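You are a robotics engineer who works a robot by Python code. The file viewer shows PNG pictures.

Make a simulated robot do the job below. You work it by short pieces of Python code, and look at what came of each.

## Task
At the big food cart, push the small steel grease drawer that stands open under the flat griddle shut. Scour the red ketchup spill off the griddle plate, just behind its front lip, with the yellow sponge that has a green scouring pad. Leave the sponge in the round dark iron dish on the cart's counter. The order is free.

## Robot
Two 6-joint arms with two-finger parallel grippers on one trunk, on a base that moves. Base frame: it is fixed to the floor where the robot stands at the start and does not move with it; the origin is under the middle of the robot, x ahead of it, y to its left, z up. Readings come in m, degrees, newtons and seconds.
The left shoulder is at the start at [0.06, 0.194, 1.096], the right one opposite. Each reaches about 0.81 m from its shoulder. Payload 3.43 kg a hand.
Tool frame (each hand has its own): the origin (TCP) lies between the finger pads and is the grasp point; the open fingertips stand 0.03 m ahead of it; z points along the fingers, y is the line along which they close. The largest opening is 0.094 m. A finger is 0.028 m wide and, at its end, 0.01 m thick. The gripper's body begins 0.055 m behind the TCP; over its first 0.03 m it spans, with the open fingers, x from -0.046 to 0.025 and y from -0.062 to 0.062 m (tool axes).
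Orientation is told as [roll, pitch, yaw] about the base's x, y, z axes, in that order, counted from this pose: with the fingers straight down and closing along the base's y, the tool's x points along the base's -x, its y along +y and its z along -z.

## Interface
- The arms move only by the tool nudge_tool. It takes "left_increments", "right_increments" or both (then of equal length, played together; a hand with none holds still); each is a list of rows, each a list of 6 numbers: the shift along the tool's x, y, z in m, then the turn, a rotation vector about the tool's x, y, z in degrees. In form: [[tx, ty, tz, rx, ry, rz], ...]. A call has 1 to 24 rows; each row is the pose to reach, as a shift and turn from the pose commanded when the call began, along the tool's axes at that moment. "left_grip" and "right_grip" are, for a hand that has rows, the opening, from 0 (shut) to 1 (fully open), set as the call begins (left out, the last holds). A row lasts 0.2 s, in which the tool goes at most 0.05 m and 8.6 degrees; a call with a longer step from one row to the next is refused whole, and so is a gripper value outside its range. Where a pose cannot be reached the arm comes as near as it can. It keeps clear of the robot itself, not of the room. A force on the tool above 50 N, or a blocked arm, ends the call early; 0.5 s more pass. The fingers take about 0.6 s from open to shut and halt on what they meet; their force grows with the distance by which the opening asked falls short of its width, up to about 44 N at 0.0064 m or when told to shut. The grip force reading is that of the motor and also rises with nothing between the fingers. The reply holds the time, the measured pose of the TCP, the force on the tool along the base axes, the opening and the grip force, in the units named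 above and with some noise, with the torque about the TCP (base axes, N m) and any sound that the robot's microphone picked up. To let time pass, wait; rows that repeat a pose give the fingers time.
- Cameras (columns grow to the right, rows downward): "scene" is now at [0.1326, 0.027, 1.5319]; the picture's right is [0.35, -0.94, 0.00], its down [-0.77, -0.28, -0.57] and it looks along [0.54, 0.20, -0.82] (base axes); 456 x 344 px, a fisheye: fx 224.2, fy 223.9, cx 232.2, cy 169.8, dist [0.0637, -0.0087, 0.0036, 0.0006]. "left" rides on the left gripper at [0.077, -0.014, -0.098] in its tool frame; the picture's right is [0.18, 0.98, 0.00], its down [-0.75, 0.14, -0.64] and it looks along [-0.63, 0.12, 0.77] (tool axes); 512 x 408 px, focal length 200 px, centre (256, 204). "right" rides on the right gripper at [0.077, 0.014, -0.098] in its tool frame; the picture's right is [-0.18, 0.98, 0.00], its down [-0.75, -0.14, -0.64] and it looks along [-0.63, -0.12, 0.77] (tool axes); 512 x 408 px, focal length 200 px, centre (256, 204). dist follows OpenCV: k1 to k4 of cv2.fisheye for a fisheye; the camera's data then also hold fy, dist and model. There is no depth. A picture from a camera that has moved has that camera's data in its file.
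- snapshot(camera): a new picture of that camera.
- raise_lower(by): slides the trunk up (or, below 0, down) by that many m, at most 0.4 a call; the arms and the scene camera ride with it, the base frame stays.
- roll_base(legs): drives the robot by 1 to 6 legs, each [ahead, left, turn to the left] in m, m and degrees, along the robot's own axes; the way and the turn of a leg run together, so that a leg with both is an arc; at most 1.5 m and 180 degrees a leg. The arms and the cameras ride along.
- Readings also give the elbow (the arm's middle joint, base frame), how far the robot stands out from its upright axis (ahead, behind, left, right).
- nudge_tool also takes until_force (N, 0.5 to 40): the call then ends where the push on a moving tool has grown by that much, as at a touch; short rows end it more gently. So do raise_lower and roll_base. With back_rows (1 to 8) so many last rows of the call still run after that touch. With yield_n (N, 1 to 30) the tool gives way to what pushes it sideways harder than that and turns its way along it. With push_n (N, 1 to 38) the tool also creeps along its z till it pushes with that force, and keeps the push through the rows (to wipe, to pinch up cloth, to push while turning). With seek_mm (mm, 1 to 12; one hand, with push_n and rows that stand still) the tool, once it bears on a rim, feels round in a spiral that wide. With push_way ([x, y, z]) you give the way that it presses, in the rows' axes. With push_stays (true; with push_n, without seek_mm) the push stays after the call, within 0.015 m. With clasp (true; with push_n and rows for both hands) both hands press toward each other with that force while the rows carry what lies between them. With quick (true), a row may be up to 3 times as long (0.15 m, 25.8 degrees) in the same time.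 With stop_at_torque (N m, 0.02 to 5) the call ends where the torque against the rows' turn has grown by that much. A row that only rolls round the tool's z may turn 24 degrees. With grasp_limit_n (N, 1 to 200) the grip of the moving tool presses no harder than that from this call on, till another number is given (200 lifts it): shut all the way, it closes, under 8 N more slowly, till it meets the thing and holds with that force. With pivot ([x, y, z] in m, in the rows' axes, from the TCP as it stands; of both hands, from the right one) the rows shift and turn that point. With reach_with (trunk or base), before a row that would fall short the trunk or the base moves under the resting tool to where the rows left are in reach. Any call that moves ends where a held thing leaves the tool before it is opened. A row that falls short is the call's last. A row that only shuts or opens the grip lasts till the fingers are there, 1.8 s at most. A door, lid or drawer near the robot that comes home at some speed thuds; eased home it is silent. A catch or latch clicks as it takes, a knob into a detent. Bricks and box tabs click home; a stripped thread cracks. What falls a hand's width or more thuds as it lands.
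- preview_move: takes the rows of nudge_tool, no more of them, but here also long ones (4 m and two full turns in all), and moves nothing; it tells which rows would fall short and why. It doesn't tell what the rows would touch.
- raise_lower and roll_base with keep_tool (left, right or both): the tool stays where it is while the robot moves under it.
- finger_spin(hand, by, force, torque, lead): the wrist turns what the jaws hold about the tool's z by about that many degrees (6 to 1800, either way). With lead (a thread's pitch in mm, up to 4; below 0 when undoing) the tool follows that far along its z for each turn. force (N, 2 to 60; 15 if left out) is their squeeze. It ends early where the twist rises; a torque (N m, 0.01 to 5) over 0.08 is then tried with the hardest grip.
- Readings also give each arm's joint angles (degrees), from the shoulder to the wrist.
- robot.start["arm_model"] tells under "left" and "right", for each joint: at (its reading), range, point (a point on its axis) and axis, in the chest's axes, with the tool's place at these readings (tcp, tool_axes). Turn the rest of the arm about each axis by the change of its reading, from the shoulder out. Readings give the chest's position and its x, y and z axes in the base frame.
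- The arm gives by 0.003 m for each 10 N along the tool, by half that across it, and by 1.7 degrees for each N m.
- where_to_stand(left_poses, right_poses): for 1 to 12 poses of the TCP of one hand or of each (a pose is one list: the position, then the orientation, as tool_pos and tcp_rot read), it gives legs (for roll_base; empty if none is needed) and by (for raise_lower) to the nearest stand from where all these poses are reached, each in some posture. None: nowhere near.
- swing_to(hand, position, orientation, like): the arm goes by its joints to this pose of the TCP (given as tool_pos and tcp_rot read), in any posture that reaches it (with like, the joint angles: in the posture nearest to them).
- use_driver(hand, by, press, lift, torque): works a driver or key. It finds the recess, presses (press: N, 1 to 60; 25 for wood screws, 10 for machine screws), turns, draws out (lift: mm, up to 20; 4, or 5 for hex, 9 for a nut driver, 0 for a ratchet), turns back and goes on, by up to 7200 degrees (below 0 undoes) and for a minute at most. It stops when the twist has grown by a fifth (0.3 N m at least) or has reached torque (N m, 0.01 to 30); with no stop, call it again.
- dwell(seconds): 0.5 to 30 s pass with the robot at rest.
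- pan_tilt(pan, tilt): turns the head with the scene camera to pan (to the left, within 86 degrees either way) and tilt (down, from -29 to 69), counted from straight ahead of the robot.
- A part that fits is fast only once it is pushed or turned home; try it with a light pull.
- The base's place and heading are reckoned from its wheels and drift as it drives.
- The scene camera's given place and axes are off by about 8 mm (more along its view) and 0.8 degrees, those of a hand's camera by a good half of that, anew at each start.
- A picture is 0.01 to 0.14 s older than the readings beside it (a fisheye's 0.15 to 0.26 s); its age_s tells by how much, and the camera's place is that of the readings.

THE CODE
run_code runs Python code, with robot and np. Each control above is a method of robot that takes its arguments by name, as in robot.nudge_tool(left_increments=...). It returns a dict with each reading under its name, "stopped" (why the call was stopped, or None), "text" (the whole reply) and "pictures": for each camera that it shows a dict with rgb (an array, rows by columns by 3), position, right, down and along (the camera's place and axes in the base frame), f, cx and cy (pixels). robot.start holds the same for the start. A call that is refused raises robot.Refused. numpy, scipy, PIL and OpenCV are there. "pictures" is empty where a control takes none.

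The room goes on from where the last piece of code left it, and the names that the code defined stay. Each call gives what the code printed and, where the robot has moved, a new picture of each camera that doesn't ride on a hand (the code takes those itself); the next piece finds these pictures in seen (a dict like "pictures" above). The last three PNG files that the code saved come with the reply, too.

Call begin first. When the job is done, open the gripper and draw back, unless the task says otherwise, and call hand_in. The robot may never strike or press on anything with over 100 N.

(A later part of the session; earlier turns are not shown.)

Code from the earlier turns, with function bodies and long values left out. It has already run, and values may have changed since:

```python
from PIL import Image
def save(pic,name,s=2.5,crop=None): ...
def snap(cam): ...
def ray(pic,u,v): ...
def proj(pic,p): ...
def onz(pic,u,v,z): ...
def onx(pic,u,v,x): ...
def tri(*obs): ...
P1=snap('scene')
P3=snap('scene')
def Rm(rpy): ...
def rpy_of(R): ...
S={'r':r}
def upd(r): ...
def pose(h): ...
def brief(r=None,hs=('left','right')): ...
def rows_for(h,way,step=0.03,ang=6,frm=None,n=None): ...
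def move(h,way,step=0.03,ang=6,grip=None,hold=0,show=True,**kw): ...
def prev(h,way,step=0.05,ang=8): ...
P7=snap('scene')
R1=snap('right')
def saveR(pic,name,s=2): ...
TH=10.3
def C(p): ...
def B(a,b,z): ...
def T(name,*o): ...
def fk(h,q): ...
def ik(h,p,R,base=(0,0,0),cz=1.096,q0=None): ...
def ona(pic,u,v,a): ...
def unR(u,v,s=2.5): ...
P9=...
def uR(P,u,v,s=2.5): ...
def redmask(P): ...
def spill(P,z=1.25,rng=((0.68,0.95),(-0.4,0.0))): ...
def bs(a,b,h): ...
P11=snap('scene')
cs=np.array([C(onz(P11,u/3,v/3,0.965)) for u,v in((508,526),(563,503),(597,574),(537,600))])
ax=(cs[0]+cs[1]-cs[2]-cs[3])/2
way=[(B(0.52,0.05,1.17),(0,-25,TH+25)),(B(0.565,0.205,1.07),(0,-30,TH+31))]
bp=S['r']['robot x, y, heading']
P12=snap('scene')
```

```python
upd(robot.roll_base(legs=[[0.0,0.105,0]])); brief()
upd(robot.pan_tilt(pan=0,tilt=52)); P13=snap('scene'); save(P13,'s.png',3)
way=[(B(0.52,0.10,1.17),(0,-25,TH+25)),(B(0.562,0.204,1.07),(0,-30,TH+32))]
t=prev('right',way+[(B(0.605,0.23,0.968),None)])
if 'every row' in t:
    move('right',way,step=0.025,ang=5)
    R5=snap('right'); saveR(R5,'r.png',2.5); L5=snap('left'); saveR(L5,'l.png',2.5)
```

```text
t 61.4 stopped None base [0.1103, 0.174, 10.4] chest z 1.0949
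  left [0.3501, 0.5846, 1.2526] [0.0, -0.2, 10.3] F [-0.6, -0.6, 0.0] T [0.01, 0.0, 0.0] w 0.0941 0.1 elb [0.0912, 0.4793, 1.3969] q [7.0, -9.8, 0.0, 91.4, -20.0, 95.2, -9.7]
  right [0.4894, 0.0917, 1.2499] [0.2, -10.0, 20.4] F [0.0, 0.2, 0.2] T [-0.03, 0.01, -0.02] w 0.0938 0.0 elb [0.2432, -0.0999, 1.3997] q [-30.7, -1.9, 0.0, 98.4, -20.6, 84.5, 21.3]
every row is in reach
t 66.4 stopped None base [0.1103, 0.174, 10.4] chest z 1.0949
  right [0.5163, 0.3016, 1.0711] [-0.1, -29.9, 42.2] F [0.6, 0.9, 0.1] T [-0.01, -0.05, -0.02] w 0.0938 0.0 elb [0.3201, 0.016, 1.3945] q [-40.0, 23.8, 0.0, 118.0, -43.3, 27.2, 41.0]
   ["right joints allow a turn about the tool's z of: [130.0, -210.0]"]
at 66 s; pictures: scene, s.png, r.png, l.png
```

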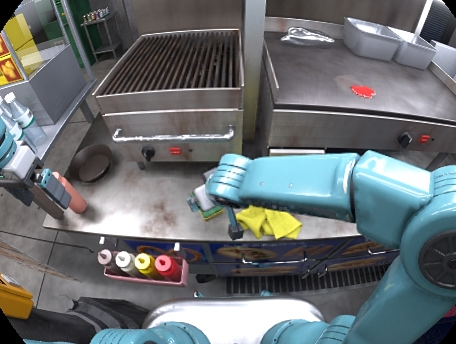

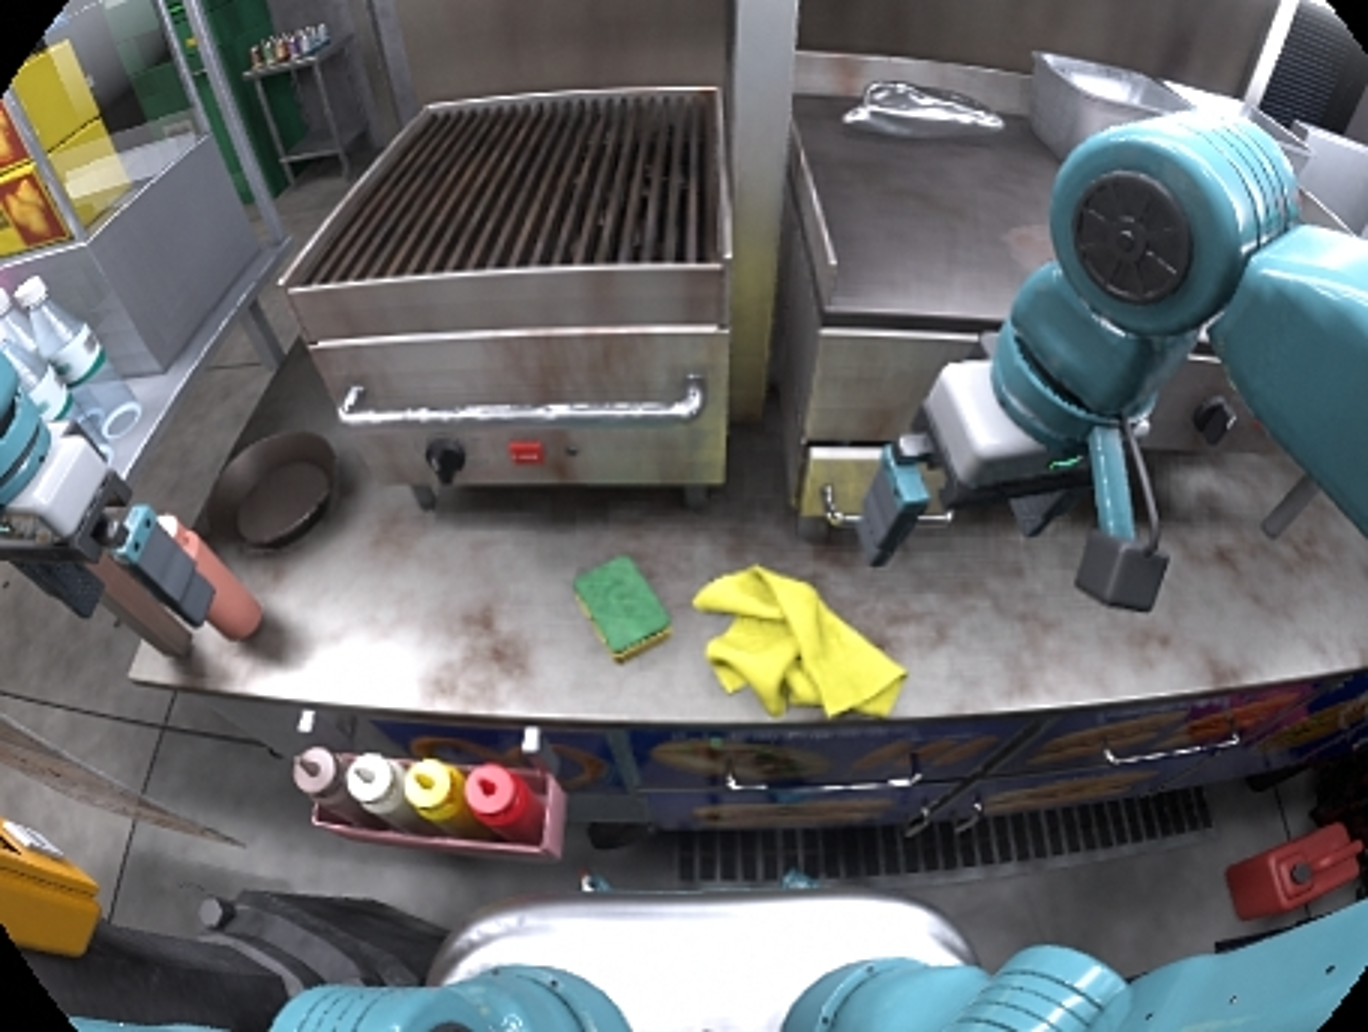

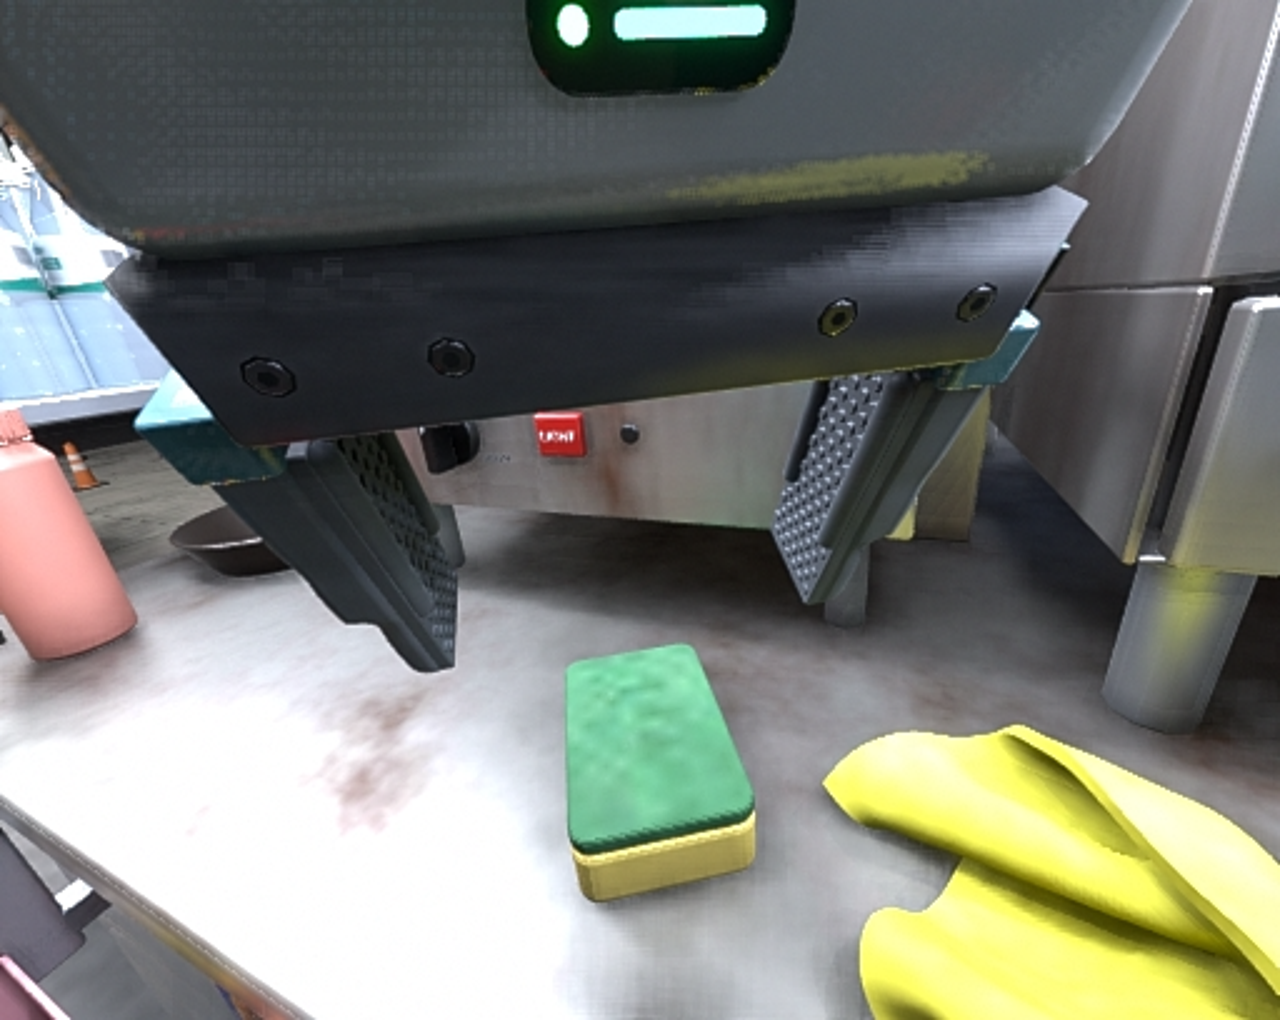

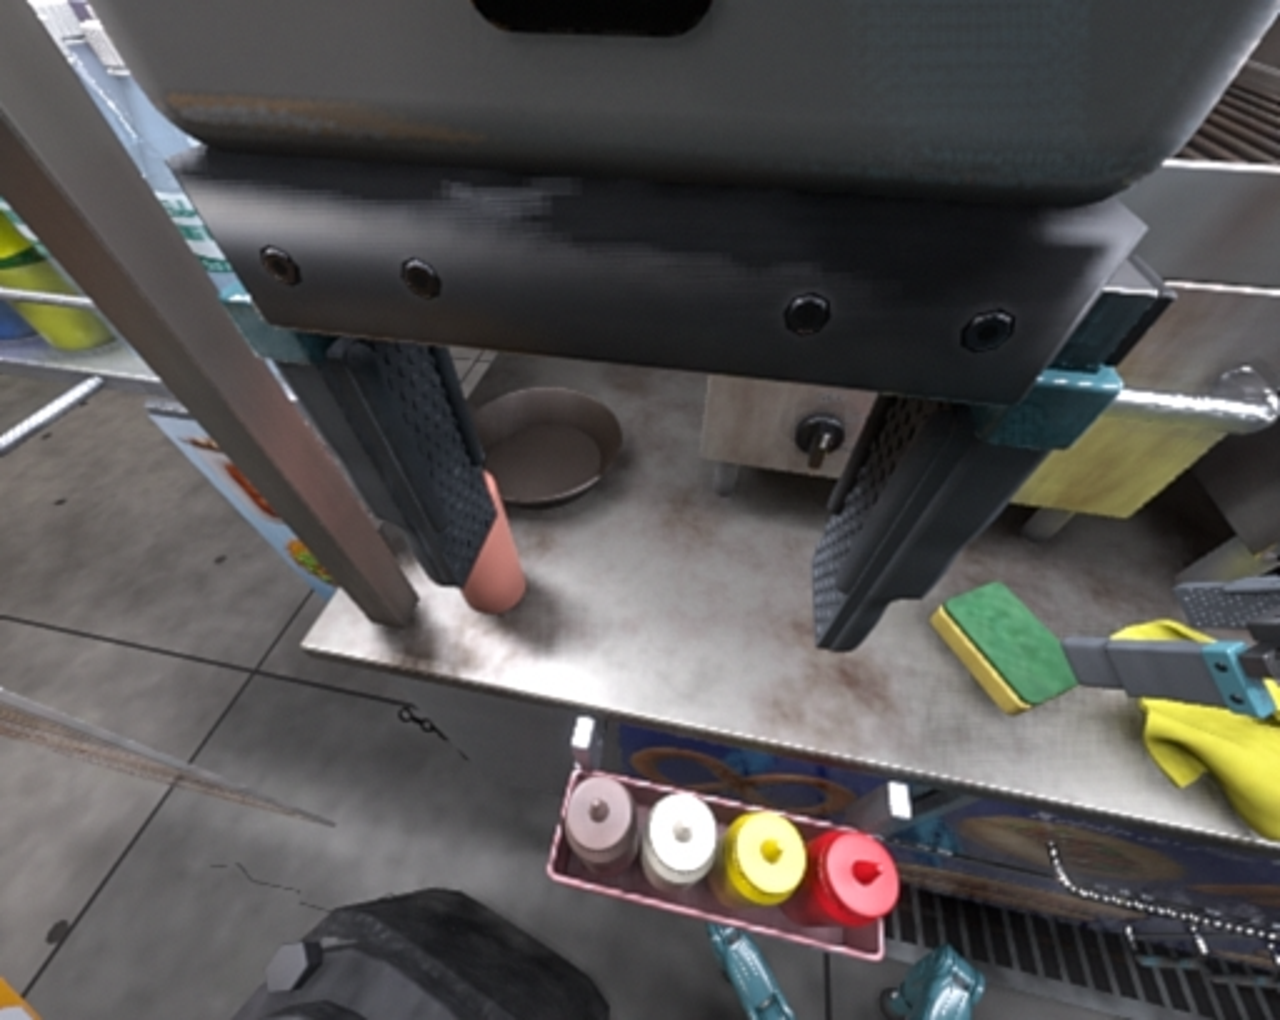

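```python
a1=T('far L',uR(R5,565,663),uR(L5,940,604),(P13,571,578,3))
a2=T('far R',uR(R5,691,642),uR(L5,1000,579),(P13,627,553,3))
a3=T('near R',uR(R5,757,803),uR(L5,1080,680),(P13,671,624,3))
a4=T('near L',uR(R5,568,846),uR(L5,1028,707),(P13,614,653,3))
T('near L bottom',uR(R5,586,904),uR(L5,1010,716))
for z in (0.96,0.965,0.97):
    cs=np.array([C(onz(R5,*unR(u,v),z)) for u,v in((565,663),(691,642),(757,803),(568,846))]); ax=(cs[0]+cs[1]-cs[2]-cs[3])/2; w=(cs[0]+cs[3]-cs[1]-cs[2])/2
    print(z,cs.mean(0),np.linalg.norm(ax),np.linalg.norm(w),np.degrees(np.arctan2(ax[1],ax[0])))
def onb(pic,u,v,b):
    o,d=ray(pic,u,v); n=B(0,1,0); return o+d*(b-o@n)/(d@n)
print('housing',C(onb(R5,*unR(1213,288),0.068)),C(onb(R5,*unR(1135,562),0.068)))
print('panel rear',C(onb(R5,*unR(1233,303),0.063)),C(onb(R5,*unR(1163,560),0.063)),'panel front',C(onb(R5,*unR(1255,305),0.063)),C(onb(R5,*unR(1180,566),0.063)))
```

```text
far L [0.5717 0.3899 0.9631] cart [0.6322 0.2814 0.9631] [0.0063, 0.0023, 0.0042]
far R [0.6144 0.3411 0.9638] cart [0.6655 0.2257 0.9638] [0.0066, 0.0048, 0.002]
near R [0.5458 0.2813 0.9553] cart [0.5873 0.1792 0.9553] [0.0032, 0.0008, 0.0026]
near L [0.5001 0.3269 0.9632] cart [0.5505 0.2322 0.9632] [0.0062, 0.0027, 0.0036]
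near L bottom [0.4999 0.3254 0.936 ] cart [0.55   0.2308 0.936 ] [0.0055, 0.0055]
0.96 [0.6031 0.2311 0.96  ] 0.09434994700581456 0.06451311882090335 30.968963819118436
0.965 [0.5984 0.2287 0.965 ] 0.09136587163706146 0.06247241391206204 30.958379171271556
0.97 [0.5937 0.2263 0.97  ] 0.08833892120690637 0.0604055047160439 30.96375653207348
housing [0.6547 0.068  1.1107] [0.6542 0.068  1.0267]
panel rear [0.6547 0.063  1.1064] [0.6506 0.063  1.0298] panel front [0.6454 0.063  1.106 ] [0.6417 0.063  1.0322]
at 66 s; pictures: none, as the robot has not moved
```

```python
GO=(0,-30,TH+31)
move('right',[(B(0.5846,0.2193,1.005),GO)],step=0.015)
move('right',[(B(0.5946,0.2253,0.972),GO)],step=0.005,until_force=6)
R6=snap('right'); saveR(R6,'r.png',2); L6=snap('left'); im=Image.fromarray(L6['rgb'][::-1,::-1].copy()).crop((340,190,512,330)); im.resize((1032,840),Image.BICUBIC).save('l.png')
```

```text
t 67.9 stopped None base [0.1103, 0.174, 10.4] chest z 1.0949
  right [0.5368, 0.3203, 1.006] [-0.1, -29.8, 41.6] F [0.5, 0.4, -0.1] T [0.03, -0.01, 0.04] w 0.0938 0.1 elb [0.362, 0.0587, 1.3645] q [-36.7, 34.7, 0.0, 116.8, -61.5, 19.9, 58.3]
   ["right joints allow a turn about the tool's z of: [110.0, -230.0]"]
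t 69.8 stopped None base [0.1103, 0.174, 10.4] chest z 1.0949
  right [0.5447, 0.3282, 0.9715] [0.1, -30.1, 41.3] F [0.0, 0.6, -0.1] T [-0.01, 0.03, 0.01] w 0.0938 0.1 elb [0.3795, 0.0769, 1.3506] q [-35.3, 40.3, 0.0, 116.0, -76.5, 17.5, 72.9]
   ["right joints allow a turn about the tool's z of: [100.0, -250.0]"]
at 70 s; pictures: scene, r.png, l.png
```

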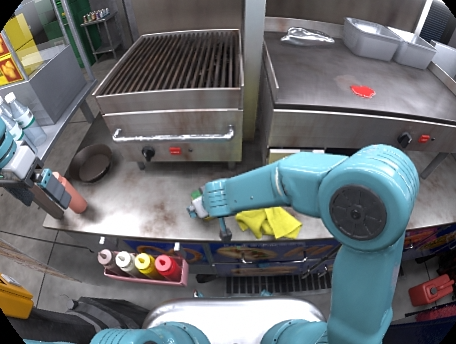

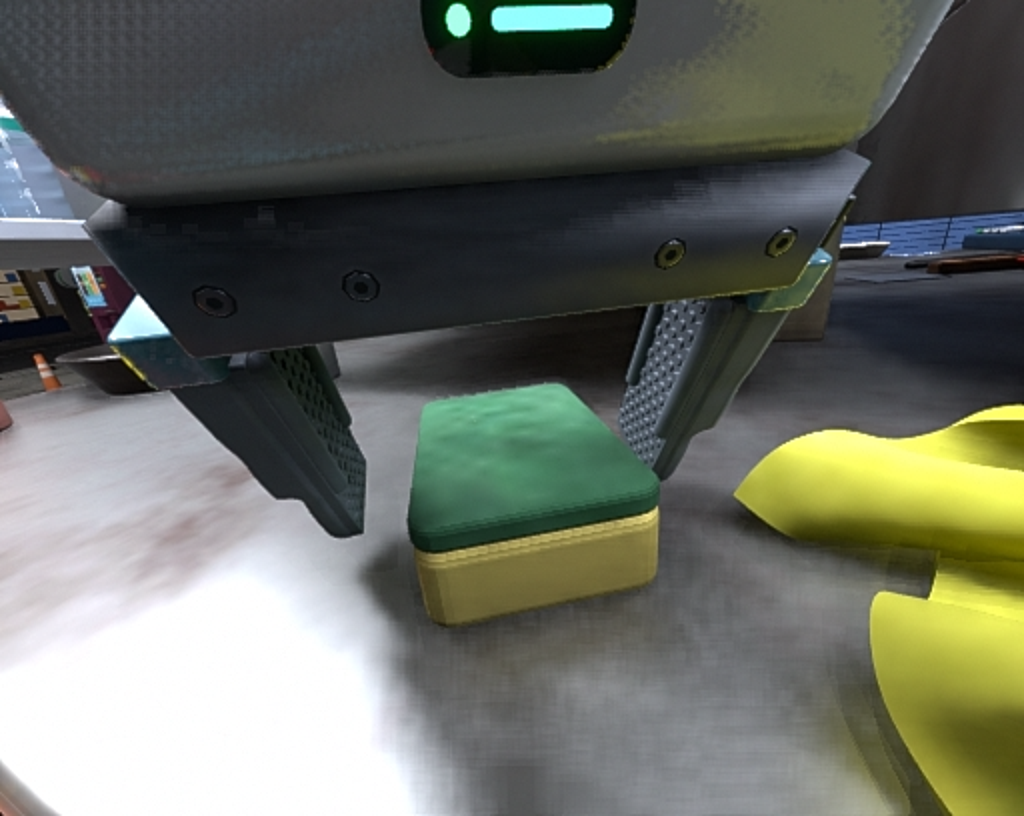

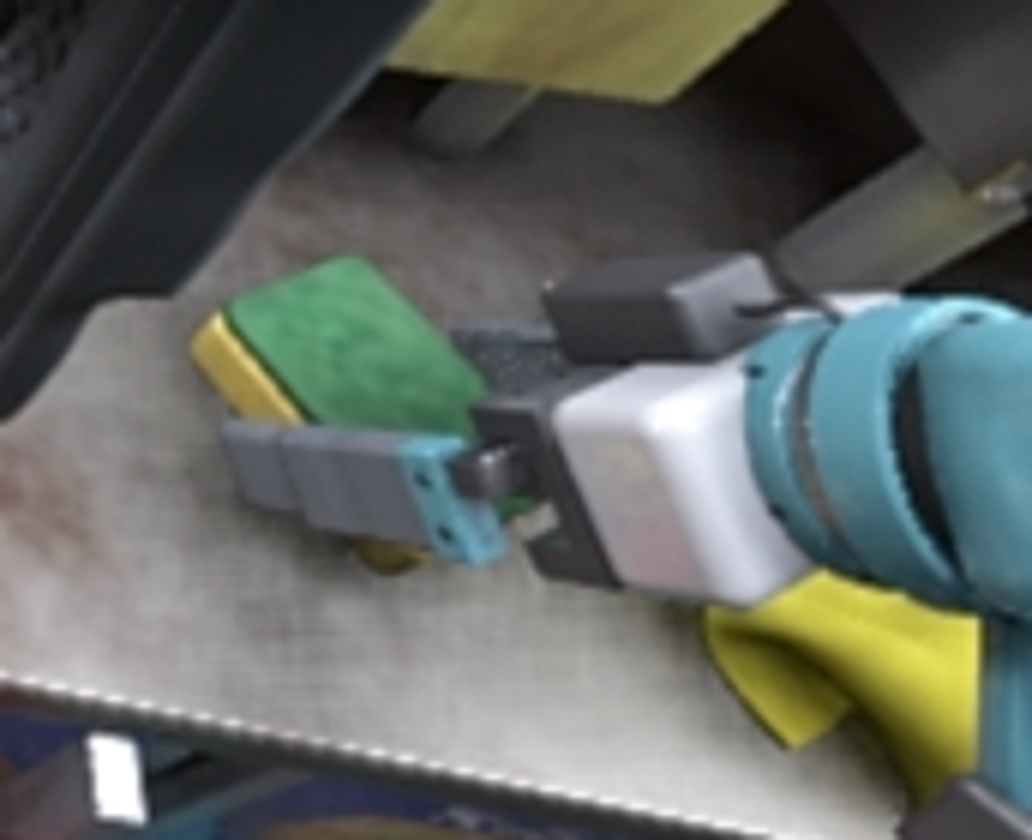

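```python
T('near L',uR(R5,568,846),uR(R6,406,535,2))
T('near R',uR(R5,757,803),uR(R6,662,486,2))
T('far R',uR(R5,691,642),uR(R6,562,381,2))
T('far L',uR(R5,565,663),uR(R6,423,402,2))
T('near L bot',uR(R5,590,902),uR(R6,438,626,2))
p,R=pose('right')
r=move('right',[(p+R@np.array([0,-0.002,0]),None)],hold=1)
r=upd(robot.nudge_tool(right_increments=[[0]*6]*5,right_grip=0.0,grasp_limit_n=35)); brief(r,('right',))
R7=snap('right'); saveR(R7,'r.png',2)
```

```text
near L [0.4937 0.3259 0.9629] cart [0.544  0.2324 0.9629] [0.0002, 0.0002]
near R [0.5379 0.2811 0.9608] cart [0.5795 0.1804 0.9608] [0.0008, 0.0008]
far R [0.6052 0.3404 0.963 ] cart [0.6563 0.2267 0.963 ] [0.0004, 0.0004]
far L [0.5643 0.3886 0.962 ] cart [0.6247 0.2814 0.962 ] [0.0, 0.0]
near L bot [0.4943 0.3219 0.9379] cart [0.5439 0.2283 0.9379] [0.0001, 0.0001]
t 70.3 stopped None base [0.1103, 0.174, 10.4] chest z 1.0949
  right [0.5458, 0.3256, 0.9711] [0.1, -30.1, 41.3] F [0.6, -0.3, -0.1] T [-0.03, -0.04, -0.01] w 0.0938 0.1 elb [0.3808, 0.0774, 1.3493] q [-35.0, 40.2, 0.0, 116.1, -76.6, 17.4, 72.7]
   ["right joints allow a turn about the tool's z of: [100.0, -240.0]"]
t 74.2 stopped None base [0.1103, 0.174, 10.4] chest z 1.0949
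  right [0.5453, 0.3258, 0.9737] [0.2, -30.4, 40.9] F [-0.3, -0.6, 8.4] T [-0.02, -0.06, -0.05] w 0.0175 32.2 elb [0.3794, 0.0755, 1.3491] q [-35.1, 39.9, 0.0, 116.0, -76.5, 17.5, 73.0]
   ["right joints allow a turn about the tool's z of: [100.0, -240.0]"]
at 74 s; pictures: scene, r.png
```

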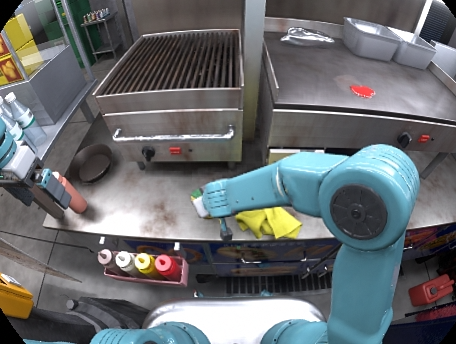

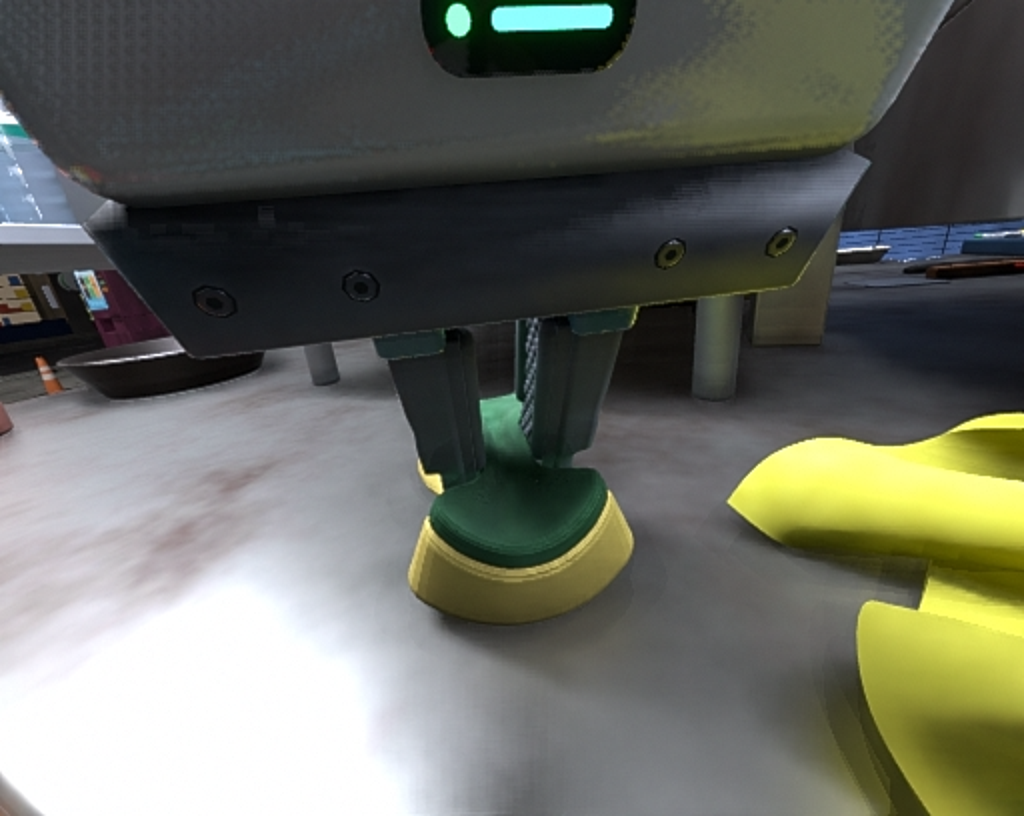

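```python
r=upd(robot.nudge_tool(right_increments=[[0]*6]*3,right_grip=0.33)); brief(r,('right',))
R8=snap('right'); saveR(R8,'r0.png',2)
move('right',[(B(0.585,0.218,1.03),GO)],step=0.012)
R9=snap('right'); saveR(R9,'r.png',2)
L6=snap('left'); im=Image.fromarray(L6['rgb'][::-1,::-1].copy()).crop((340,190,512,330)); im.resize((1032,840),Image.BICUBIC).save('l.png')
```

```text
t 75.9 stopped None base [0.1103, 0.174, 10.4] chest z 1.0949
  right [0.5453, 0.3254, 0.9739] [0.2, -30.7, 41.0] F [-0.3, 0.1, 2.9] T [0.0, -0.01, 0.02] w 0.0325 10.6 elb [0.3803, 0.0747, 1.3505] q [-35.1, 39.7, 0.0, 116.4, -78.1, 17.4, 74.6]
   ["right joints allow a turn about the tool's z of: [100.0, -240.0]"]
t 77.4 stopped None base [0.1103, 0.174, 10.4] chest z 1.0949
  right [0.5371, 0.319, 1.0268] [-0.1, -29.5, 41.6] F [0.0, -0.2, -0.2] T [-0.01, -0.01, 0.0] w 0.0318 8.7 elb [0.3521, 0.0505, 1.3722] q [-37.7, 32.4, 0.0, 115.1, -52.5, 22.8, 49.5]
   ["right joints allow a turn about the tool's z of: [120.0, -220.0]"]
at 77 s; pictures: scene, r0.png, r.png, l.png
```

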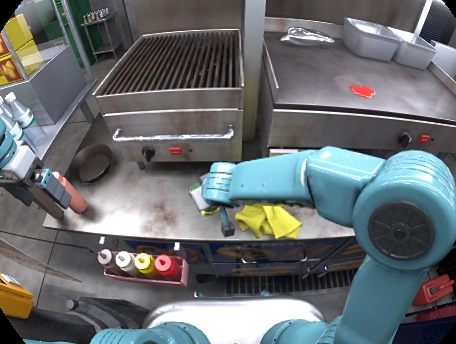

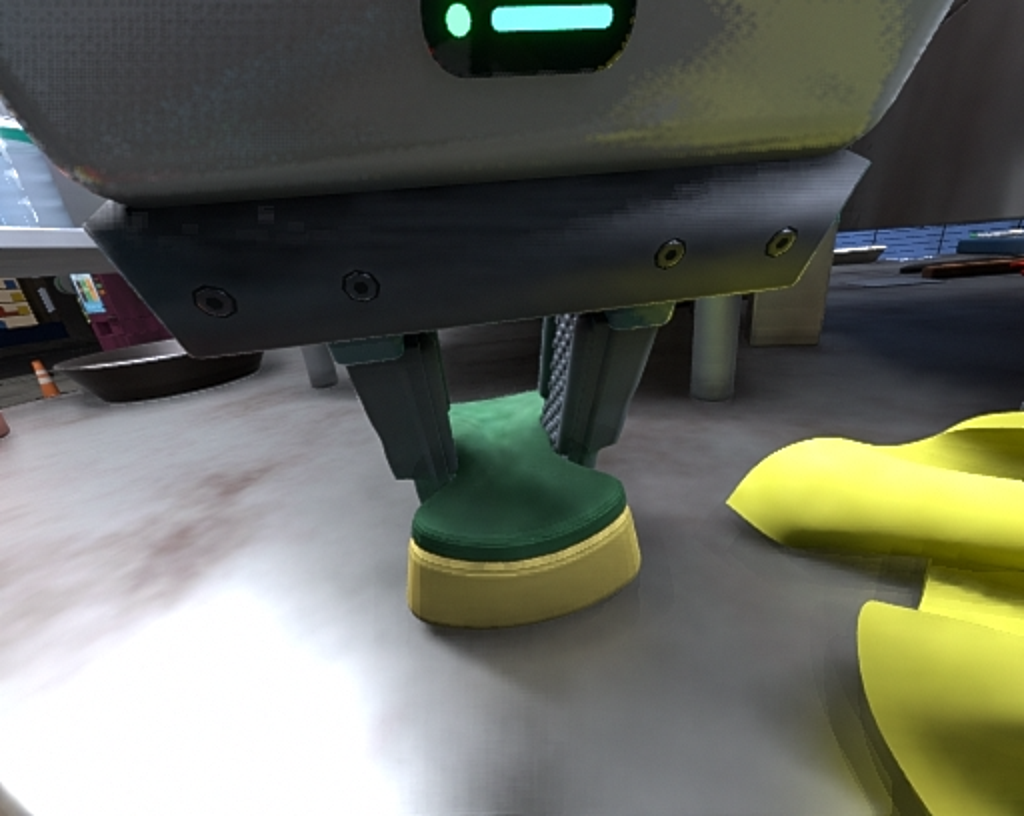

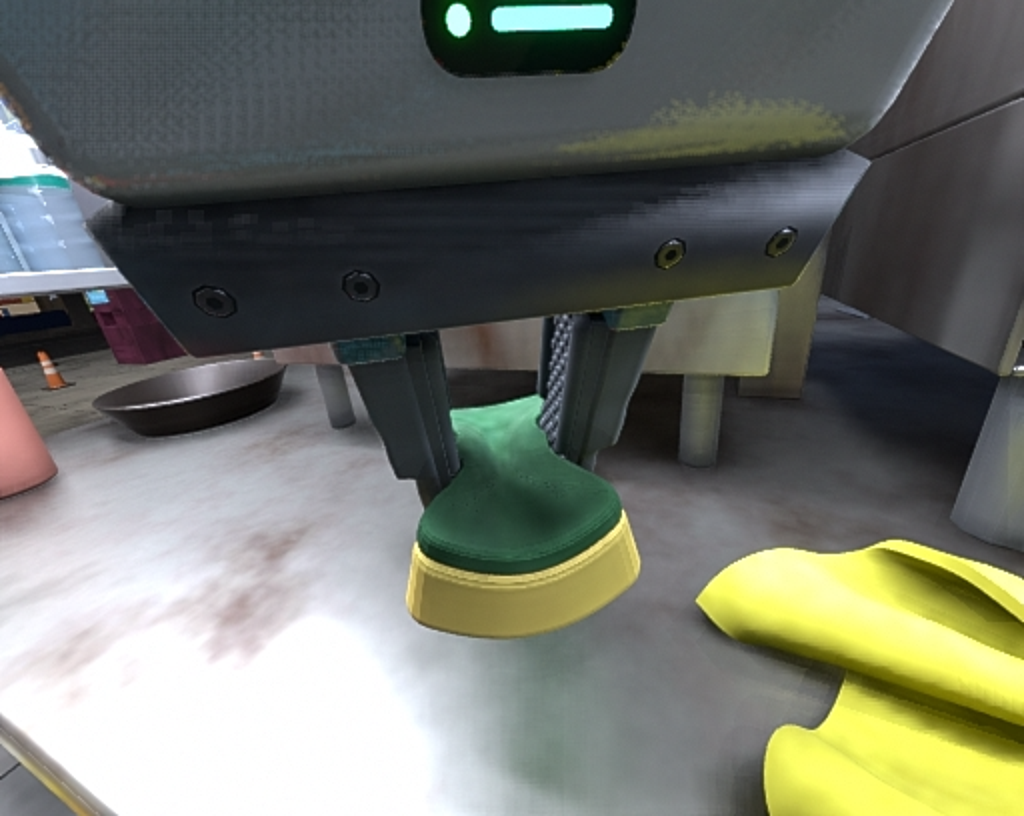

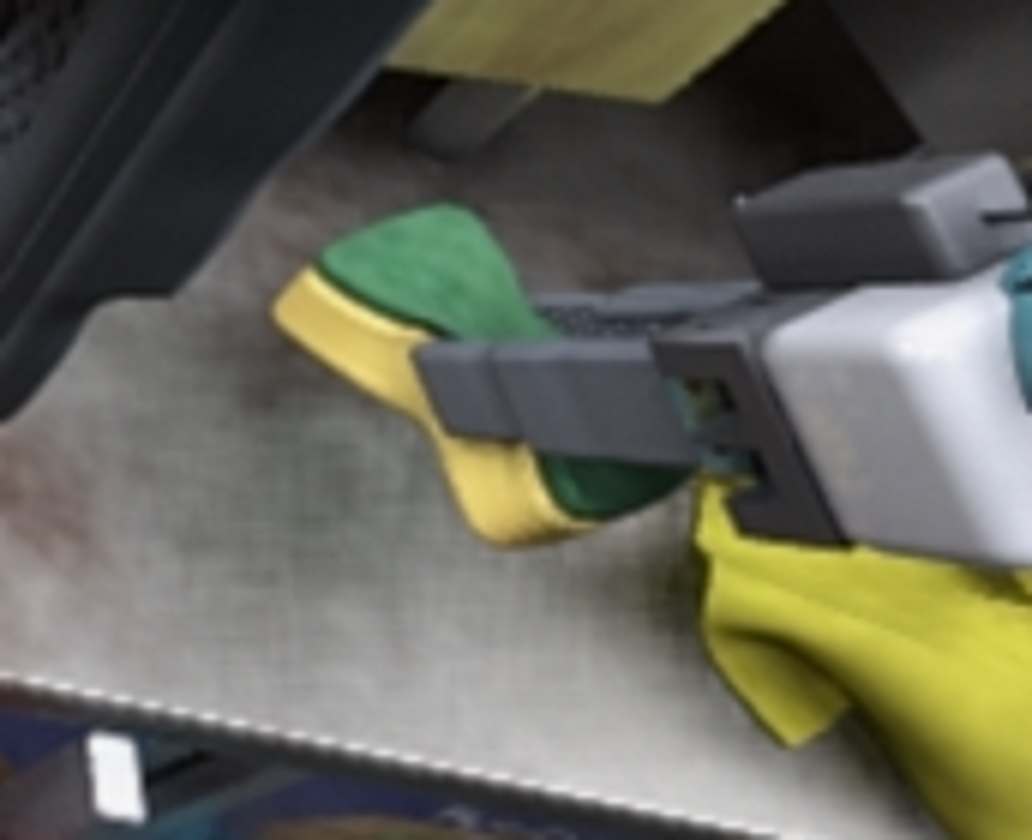

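```python
way=[(B(0.53,0.13,1.18),(0,-30,TH+20)),(B(0.53,0.02,1.33),(0,-30,TH))]
t=prev('right',way)
if 'every row' in t:
    move('right',way,step=0.025,ang=5,grip=0.26)
    upd(robot.raise_lower(by=0.055))
    upd(robot.roll_base(legs=[[0.005,-0.16,0]])); brief()
    upd(robot.pan_tilt(pan=-10,tilt=30)); P14=snap('scene'); save(P14,'s.png',3)
    R10=snap('right'); saveR(R10,'r.png',2)
```

```text
every row is in reach
t 81.1 stopped None base [0.1103, 0.174, 10.4] chest z 1.0956
  right [0.5168, 0.1146, 1.3298] [0.1, -29.7, 10.1] F [0.0, 0.9, 0.1] T [-0.01, -0.02, 0.01] w 0.0258 13.3 elb [0.2375, -0.097, 1.3994] q [-41.1, -2.0, 0.0, 89.9, -34.0, 81.6, 38.1]
   ["right joints allow a turn about the tool's z of: [130.0, -210.0]"]
t 85.0 stopped None base [0.1437, 0.0182, 10.4] chest z 1.1495
  left [0.3896, 0.4295, 1.3051] [-0.1, -0.2, 10.0] F [0.0, 0.2, 0.6] T [-0.04, -0.01, 0.01] w 0.0941 0.2 elb [0.1263, 0.3182, 1.4487] q [7.0, -9.6, 0.0, 91.2, -20.0, 95.3, -9.7]
  right [0.5533, -0.0407, 1.3839] [0.0, -29.8, 10.1] F [0.7, -0.3, -0.3] T [0.01, -0.02, -0.06] w 0.0258 13.0 elb [0.2738, -0.25, 1.4557] q [-41.2, -1.9, 0.0, 89.7, -34.0, 81.6, 38.0]
at 86 s; pictures: scene, s.png, r.png
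```

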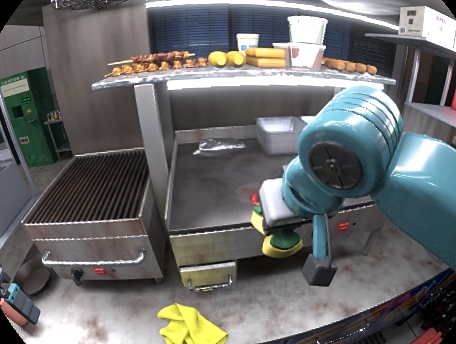

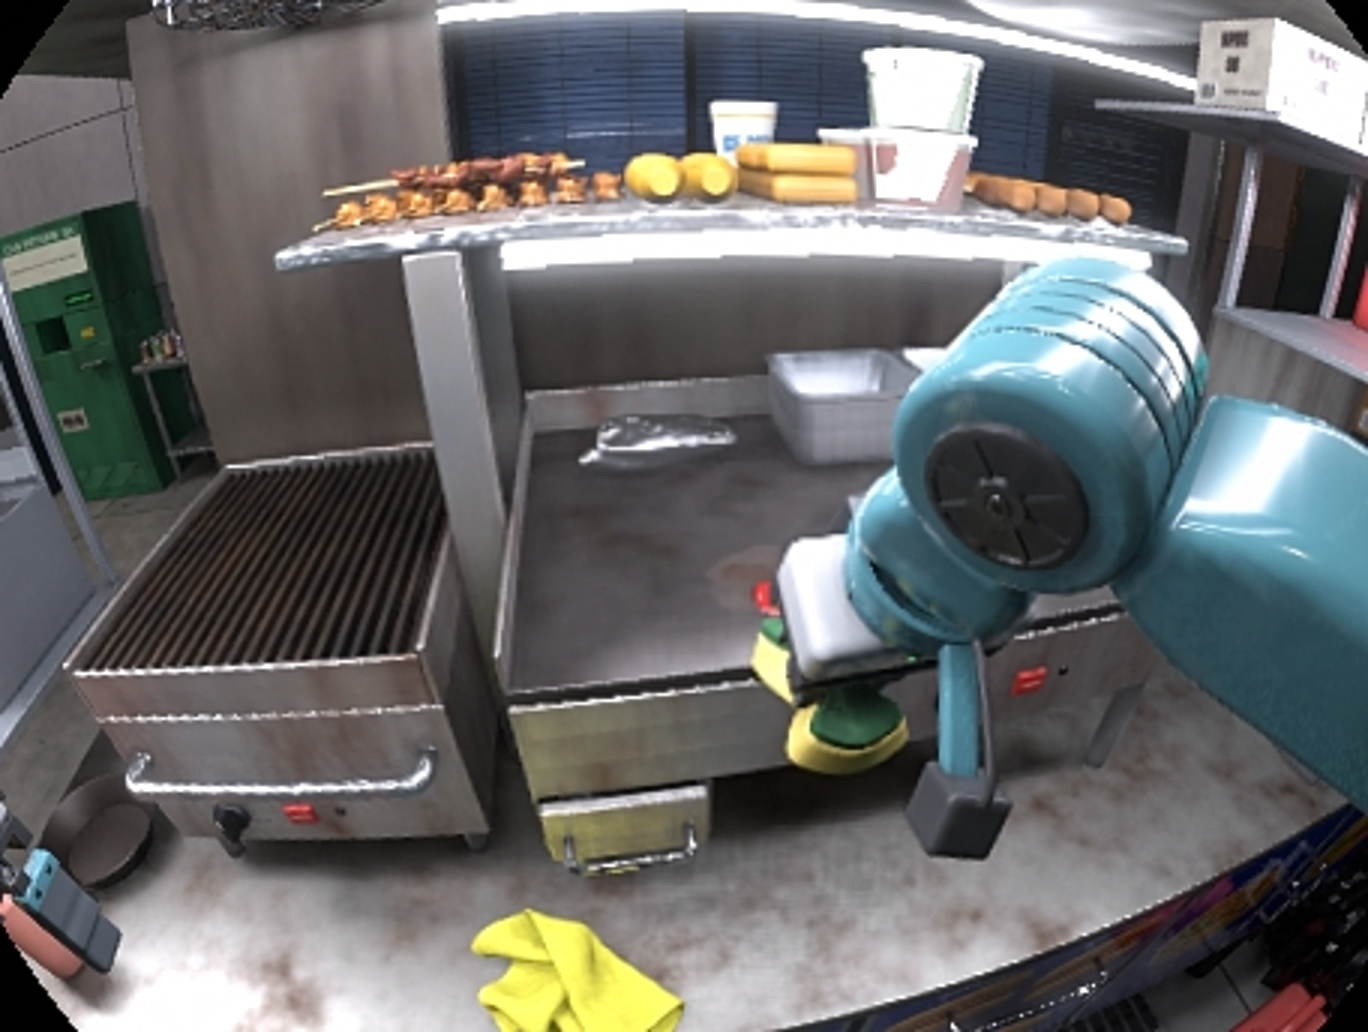

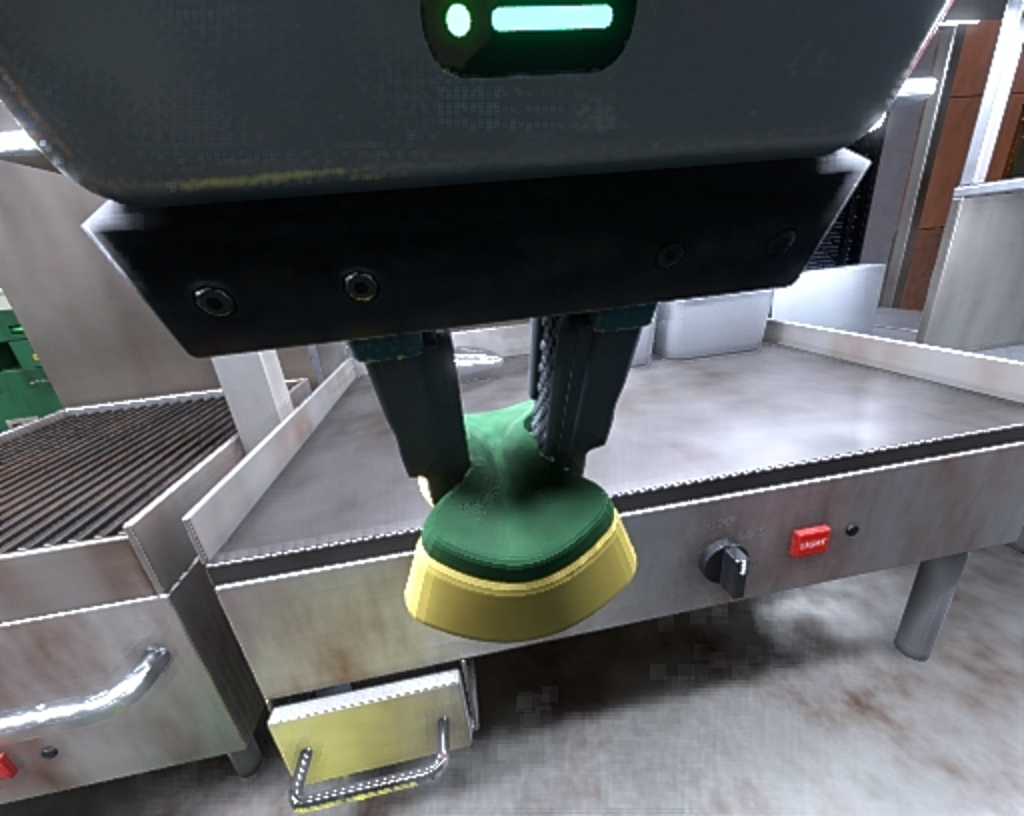

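```python
T('shelf L',(P14,277,260,3),(P3,460,302,3))
T('shelf R',(P14,1187,243,3),(P3,1226,322,3))
T('plate L',(P14,505,694,3),(P7,668,355,3),uR(R10,208,565,2))
WO=(0,-30,TH)
way=[(B(0.62,-0.25,1.36),WO),(B(0.755,-0.29,1.33),WO)]
t=prev('right',way+[(B(0.755,-0.29,1.28),WO),(B(0.80,-0.26,1.28),WO),(B(0.80,-0.10,1.28),WO),(B(0.72,-0.10,1.28),WO)])
if 'every row' in t:
    move('right',way[:1],step=0.025)
    upd(robot.pan_tilt(pan=-15,tilt=38)); P15=snap('scene'); save(P15,'s.png',3)
    R10=snap('right'); saveR(R10,'r.png',2)
    for z in (1.245,1.255): s=spill(P15,z); print(z,len(s),s.min(0),s.max(0),s.mean(0))
```

```text
shelf L [0.856  0.4093 1.5635] cart [0.9154 0.2496 1.5635] [0.0034, 0.0034]
shelf R [ 0.9404 -0.4843  1.5807] cart [ 0.8387 -0.6446  1.5807] [0.0012, 0.0012]
plate L [0.6567 0.1823 1.2528] cart [0.6787 0.0619 1.2528] [0.0051, 0.0055, 0.0039]
every row is in reach
t 88.2 stopped None base [0.1436, 0.0184, 10.4] chest z 1.1495
  right [0.6556, -0.1356, 1.3611] [0.1, -29.9, 9.9] F [-0.4, 0.0, 0.3] T [-0.02, 0.01, 0.02] w 0.0258 13.9 elb [0.303, -0.2469, 1.4493] q [-15.8, 2.9, 0.0, 81.1, -26.5, 71.9, 13.7]
   ["right joints allow a turn about the tool's z of: [150.0, -180.0]"]
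1.245 254 [ 0.7467 -0.2383  1.245 ] [ 0.8059 -0.1617  1.245 ] [ 0.7777 -0.1983  1.245 ]
1.255 254 [ 0.7344 -0.2327  1.255 ] [ 0.792  -0.1583  1.255 ] [ 0.7646 -0.1938  1.255 ]
at 89 s; pictures: scene, s.png, r.png
```

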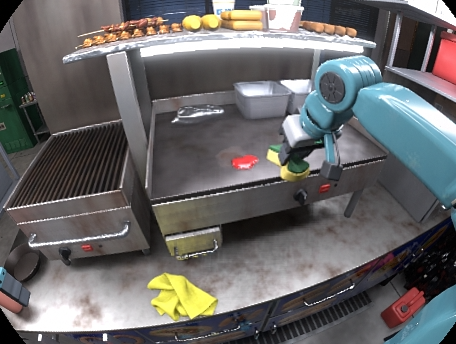

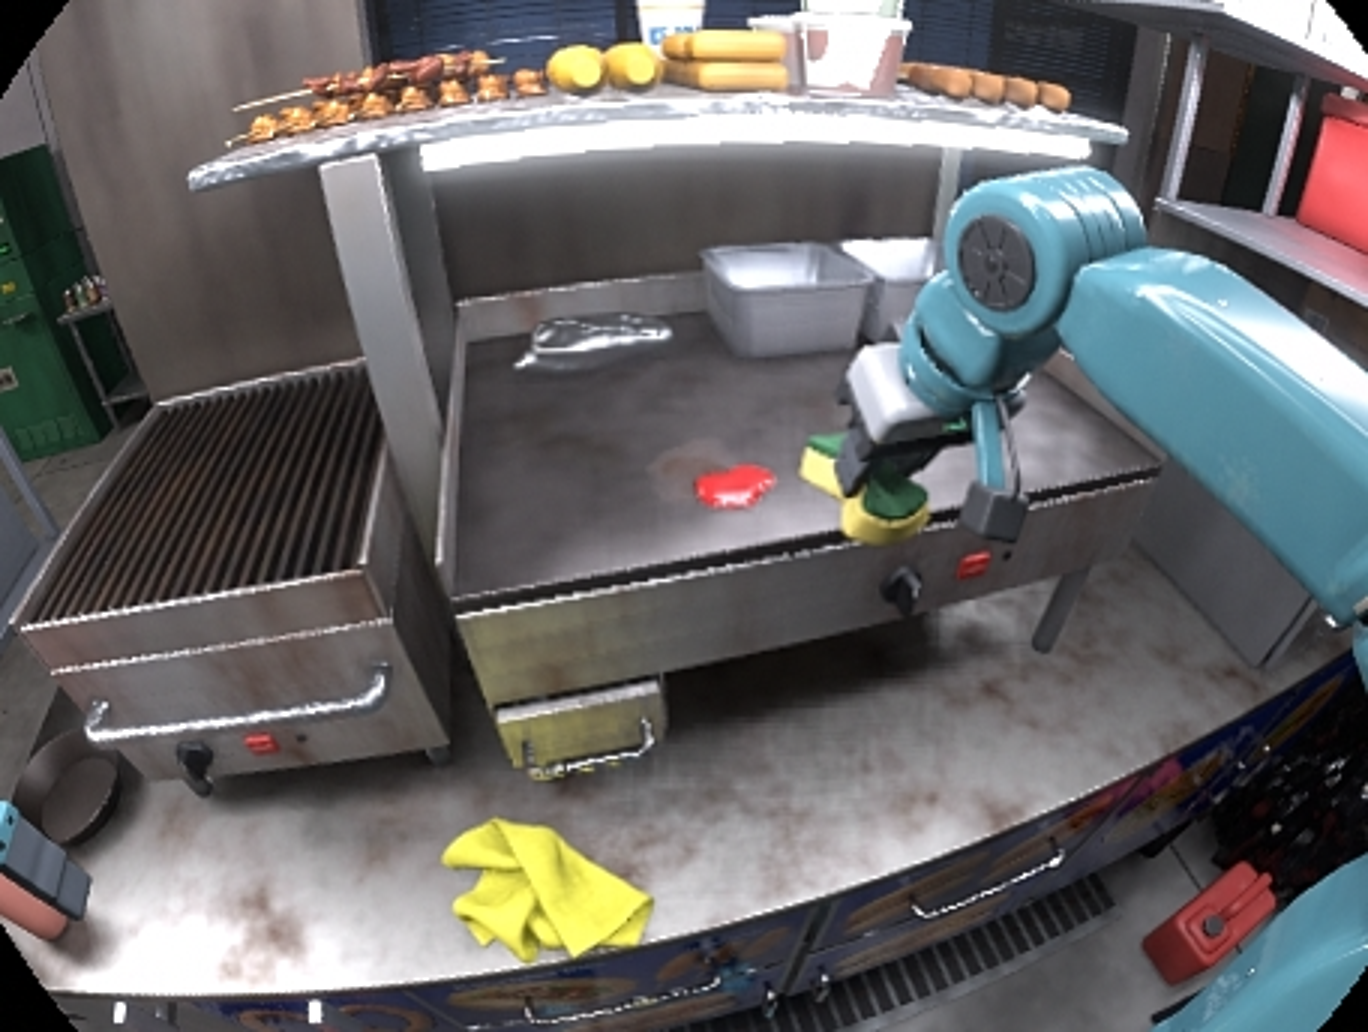

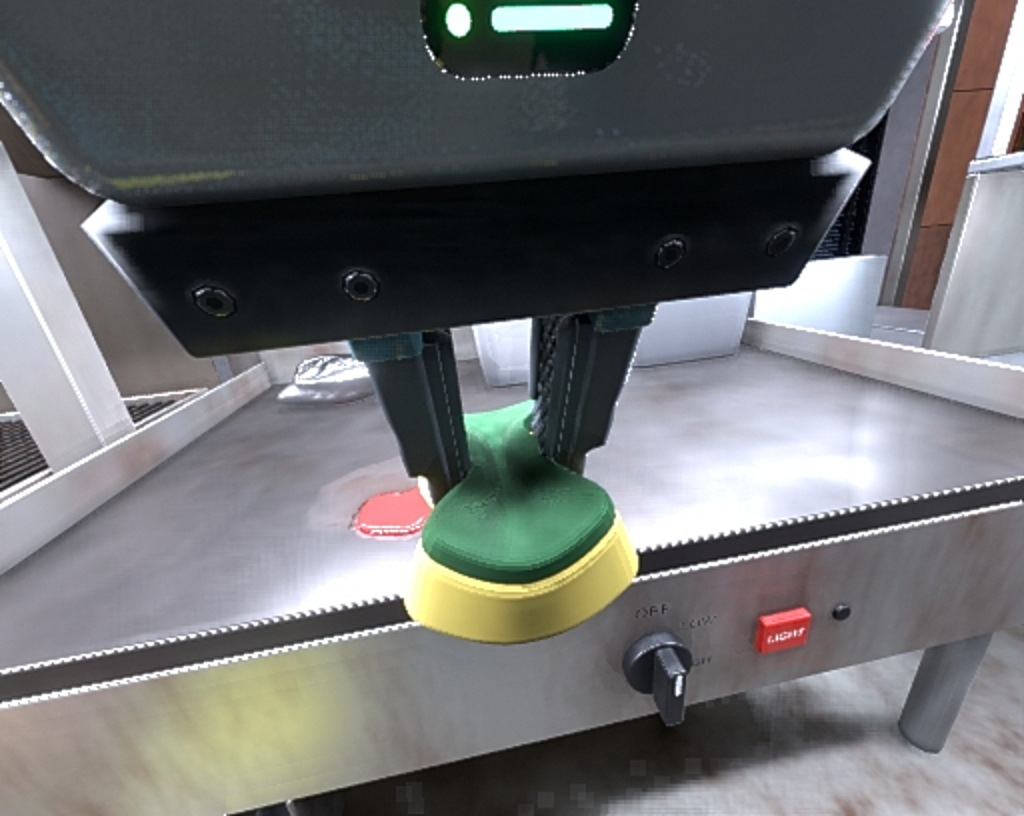

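```python
move('right',[(B(0.70,-0.27,1.34),WO),(B(0.757,-0.275,1.32),WO)],step=0.02)
r=move('right',[(B(0.757,-0.275,1.275),WO)],step=0.002,until_force=4)
print(C(r['right_tool_pos']))
r=upd(robot.dwell(seconds=0.6)); brief(r,('right',))
P16=snap('scene'); save(P16,'s.png',6,(180,80,380,230))
R11=snap('right'); saveR(R11,'r.png',2)
```

```text
t 91.7 stopped None base [0.1436, 0.0184, 10.4] chest z 1.1495
  right [0.793, -0.1344, 1.3162] [-0.1, -30.1, 10.5] F [-0.8, 0.7, 0.3] T [-0.01, -0.02, 0.0] w 0.0258 12.7 elb [0.4267, -0.2007, 1.4028] q [-6.5, 28.2, 0.0, 51.9, -21.7, 71.4, 2.6]
   ["right joints allow a turn about the tool's z of: [170.0, -170.0]"]
t 94.9 stopped stopped in row 13 (right hand): the force on the tool changed by as much as was asked; the commanded pose now lies on the row's line, as far along as the tool got base [0.1436, 0.0184, 10.4] chest z 1.1495
  right [0.7943, -0.1354, 1.2979] [-0.1, -30.2, 10.5] F [-0.7, 0.8, 2.0] T [-0.02, 0.0, 0.02] w 0.026 13.9 elb [0.4262, -0.2042, 1.4059] q [-5.7, 26.9, 0.0, 57.7, -22.0, 66.9, 3.6]
   ["right joints allow a turn about the tool's z of: [160.0, -170.0]", "stopped in row 13 (right hand): the force on the tool changed by as much as was asked; the commanded pose now lies on the row's line, as far along as the tool got"]
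[ 0.7573 -0.2752  1.2979]
t 95.5 stopped None base [0.1436, 0.0184, 10.4] chest z 1.1495
  right [0.7941, -0.1354, 1.2979] [-0.1, -30.4, 10.5] F [-0.5, -1.0, 2.8] T [0.06, -0.04, -0.02] w 0.026 14.1 elb [0.4217, -0.2088, 1.4076] q [-5.7, 26.8, 0.0, 57.9, -22.0, 66.8, 3.6]
at 96 s; pictures: scene, s.png, r.png
```

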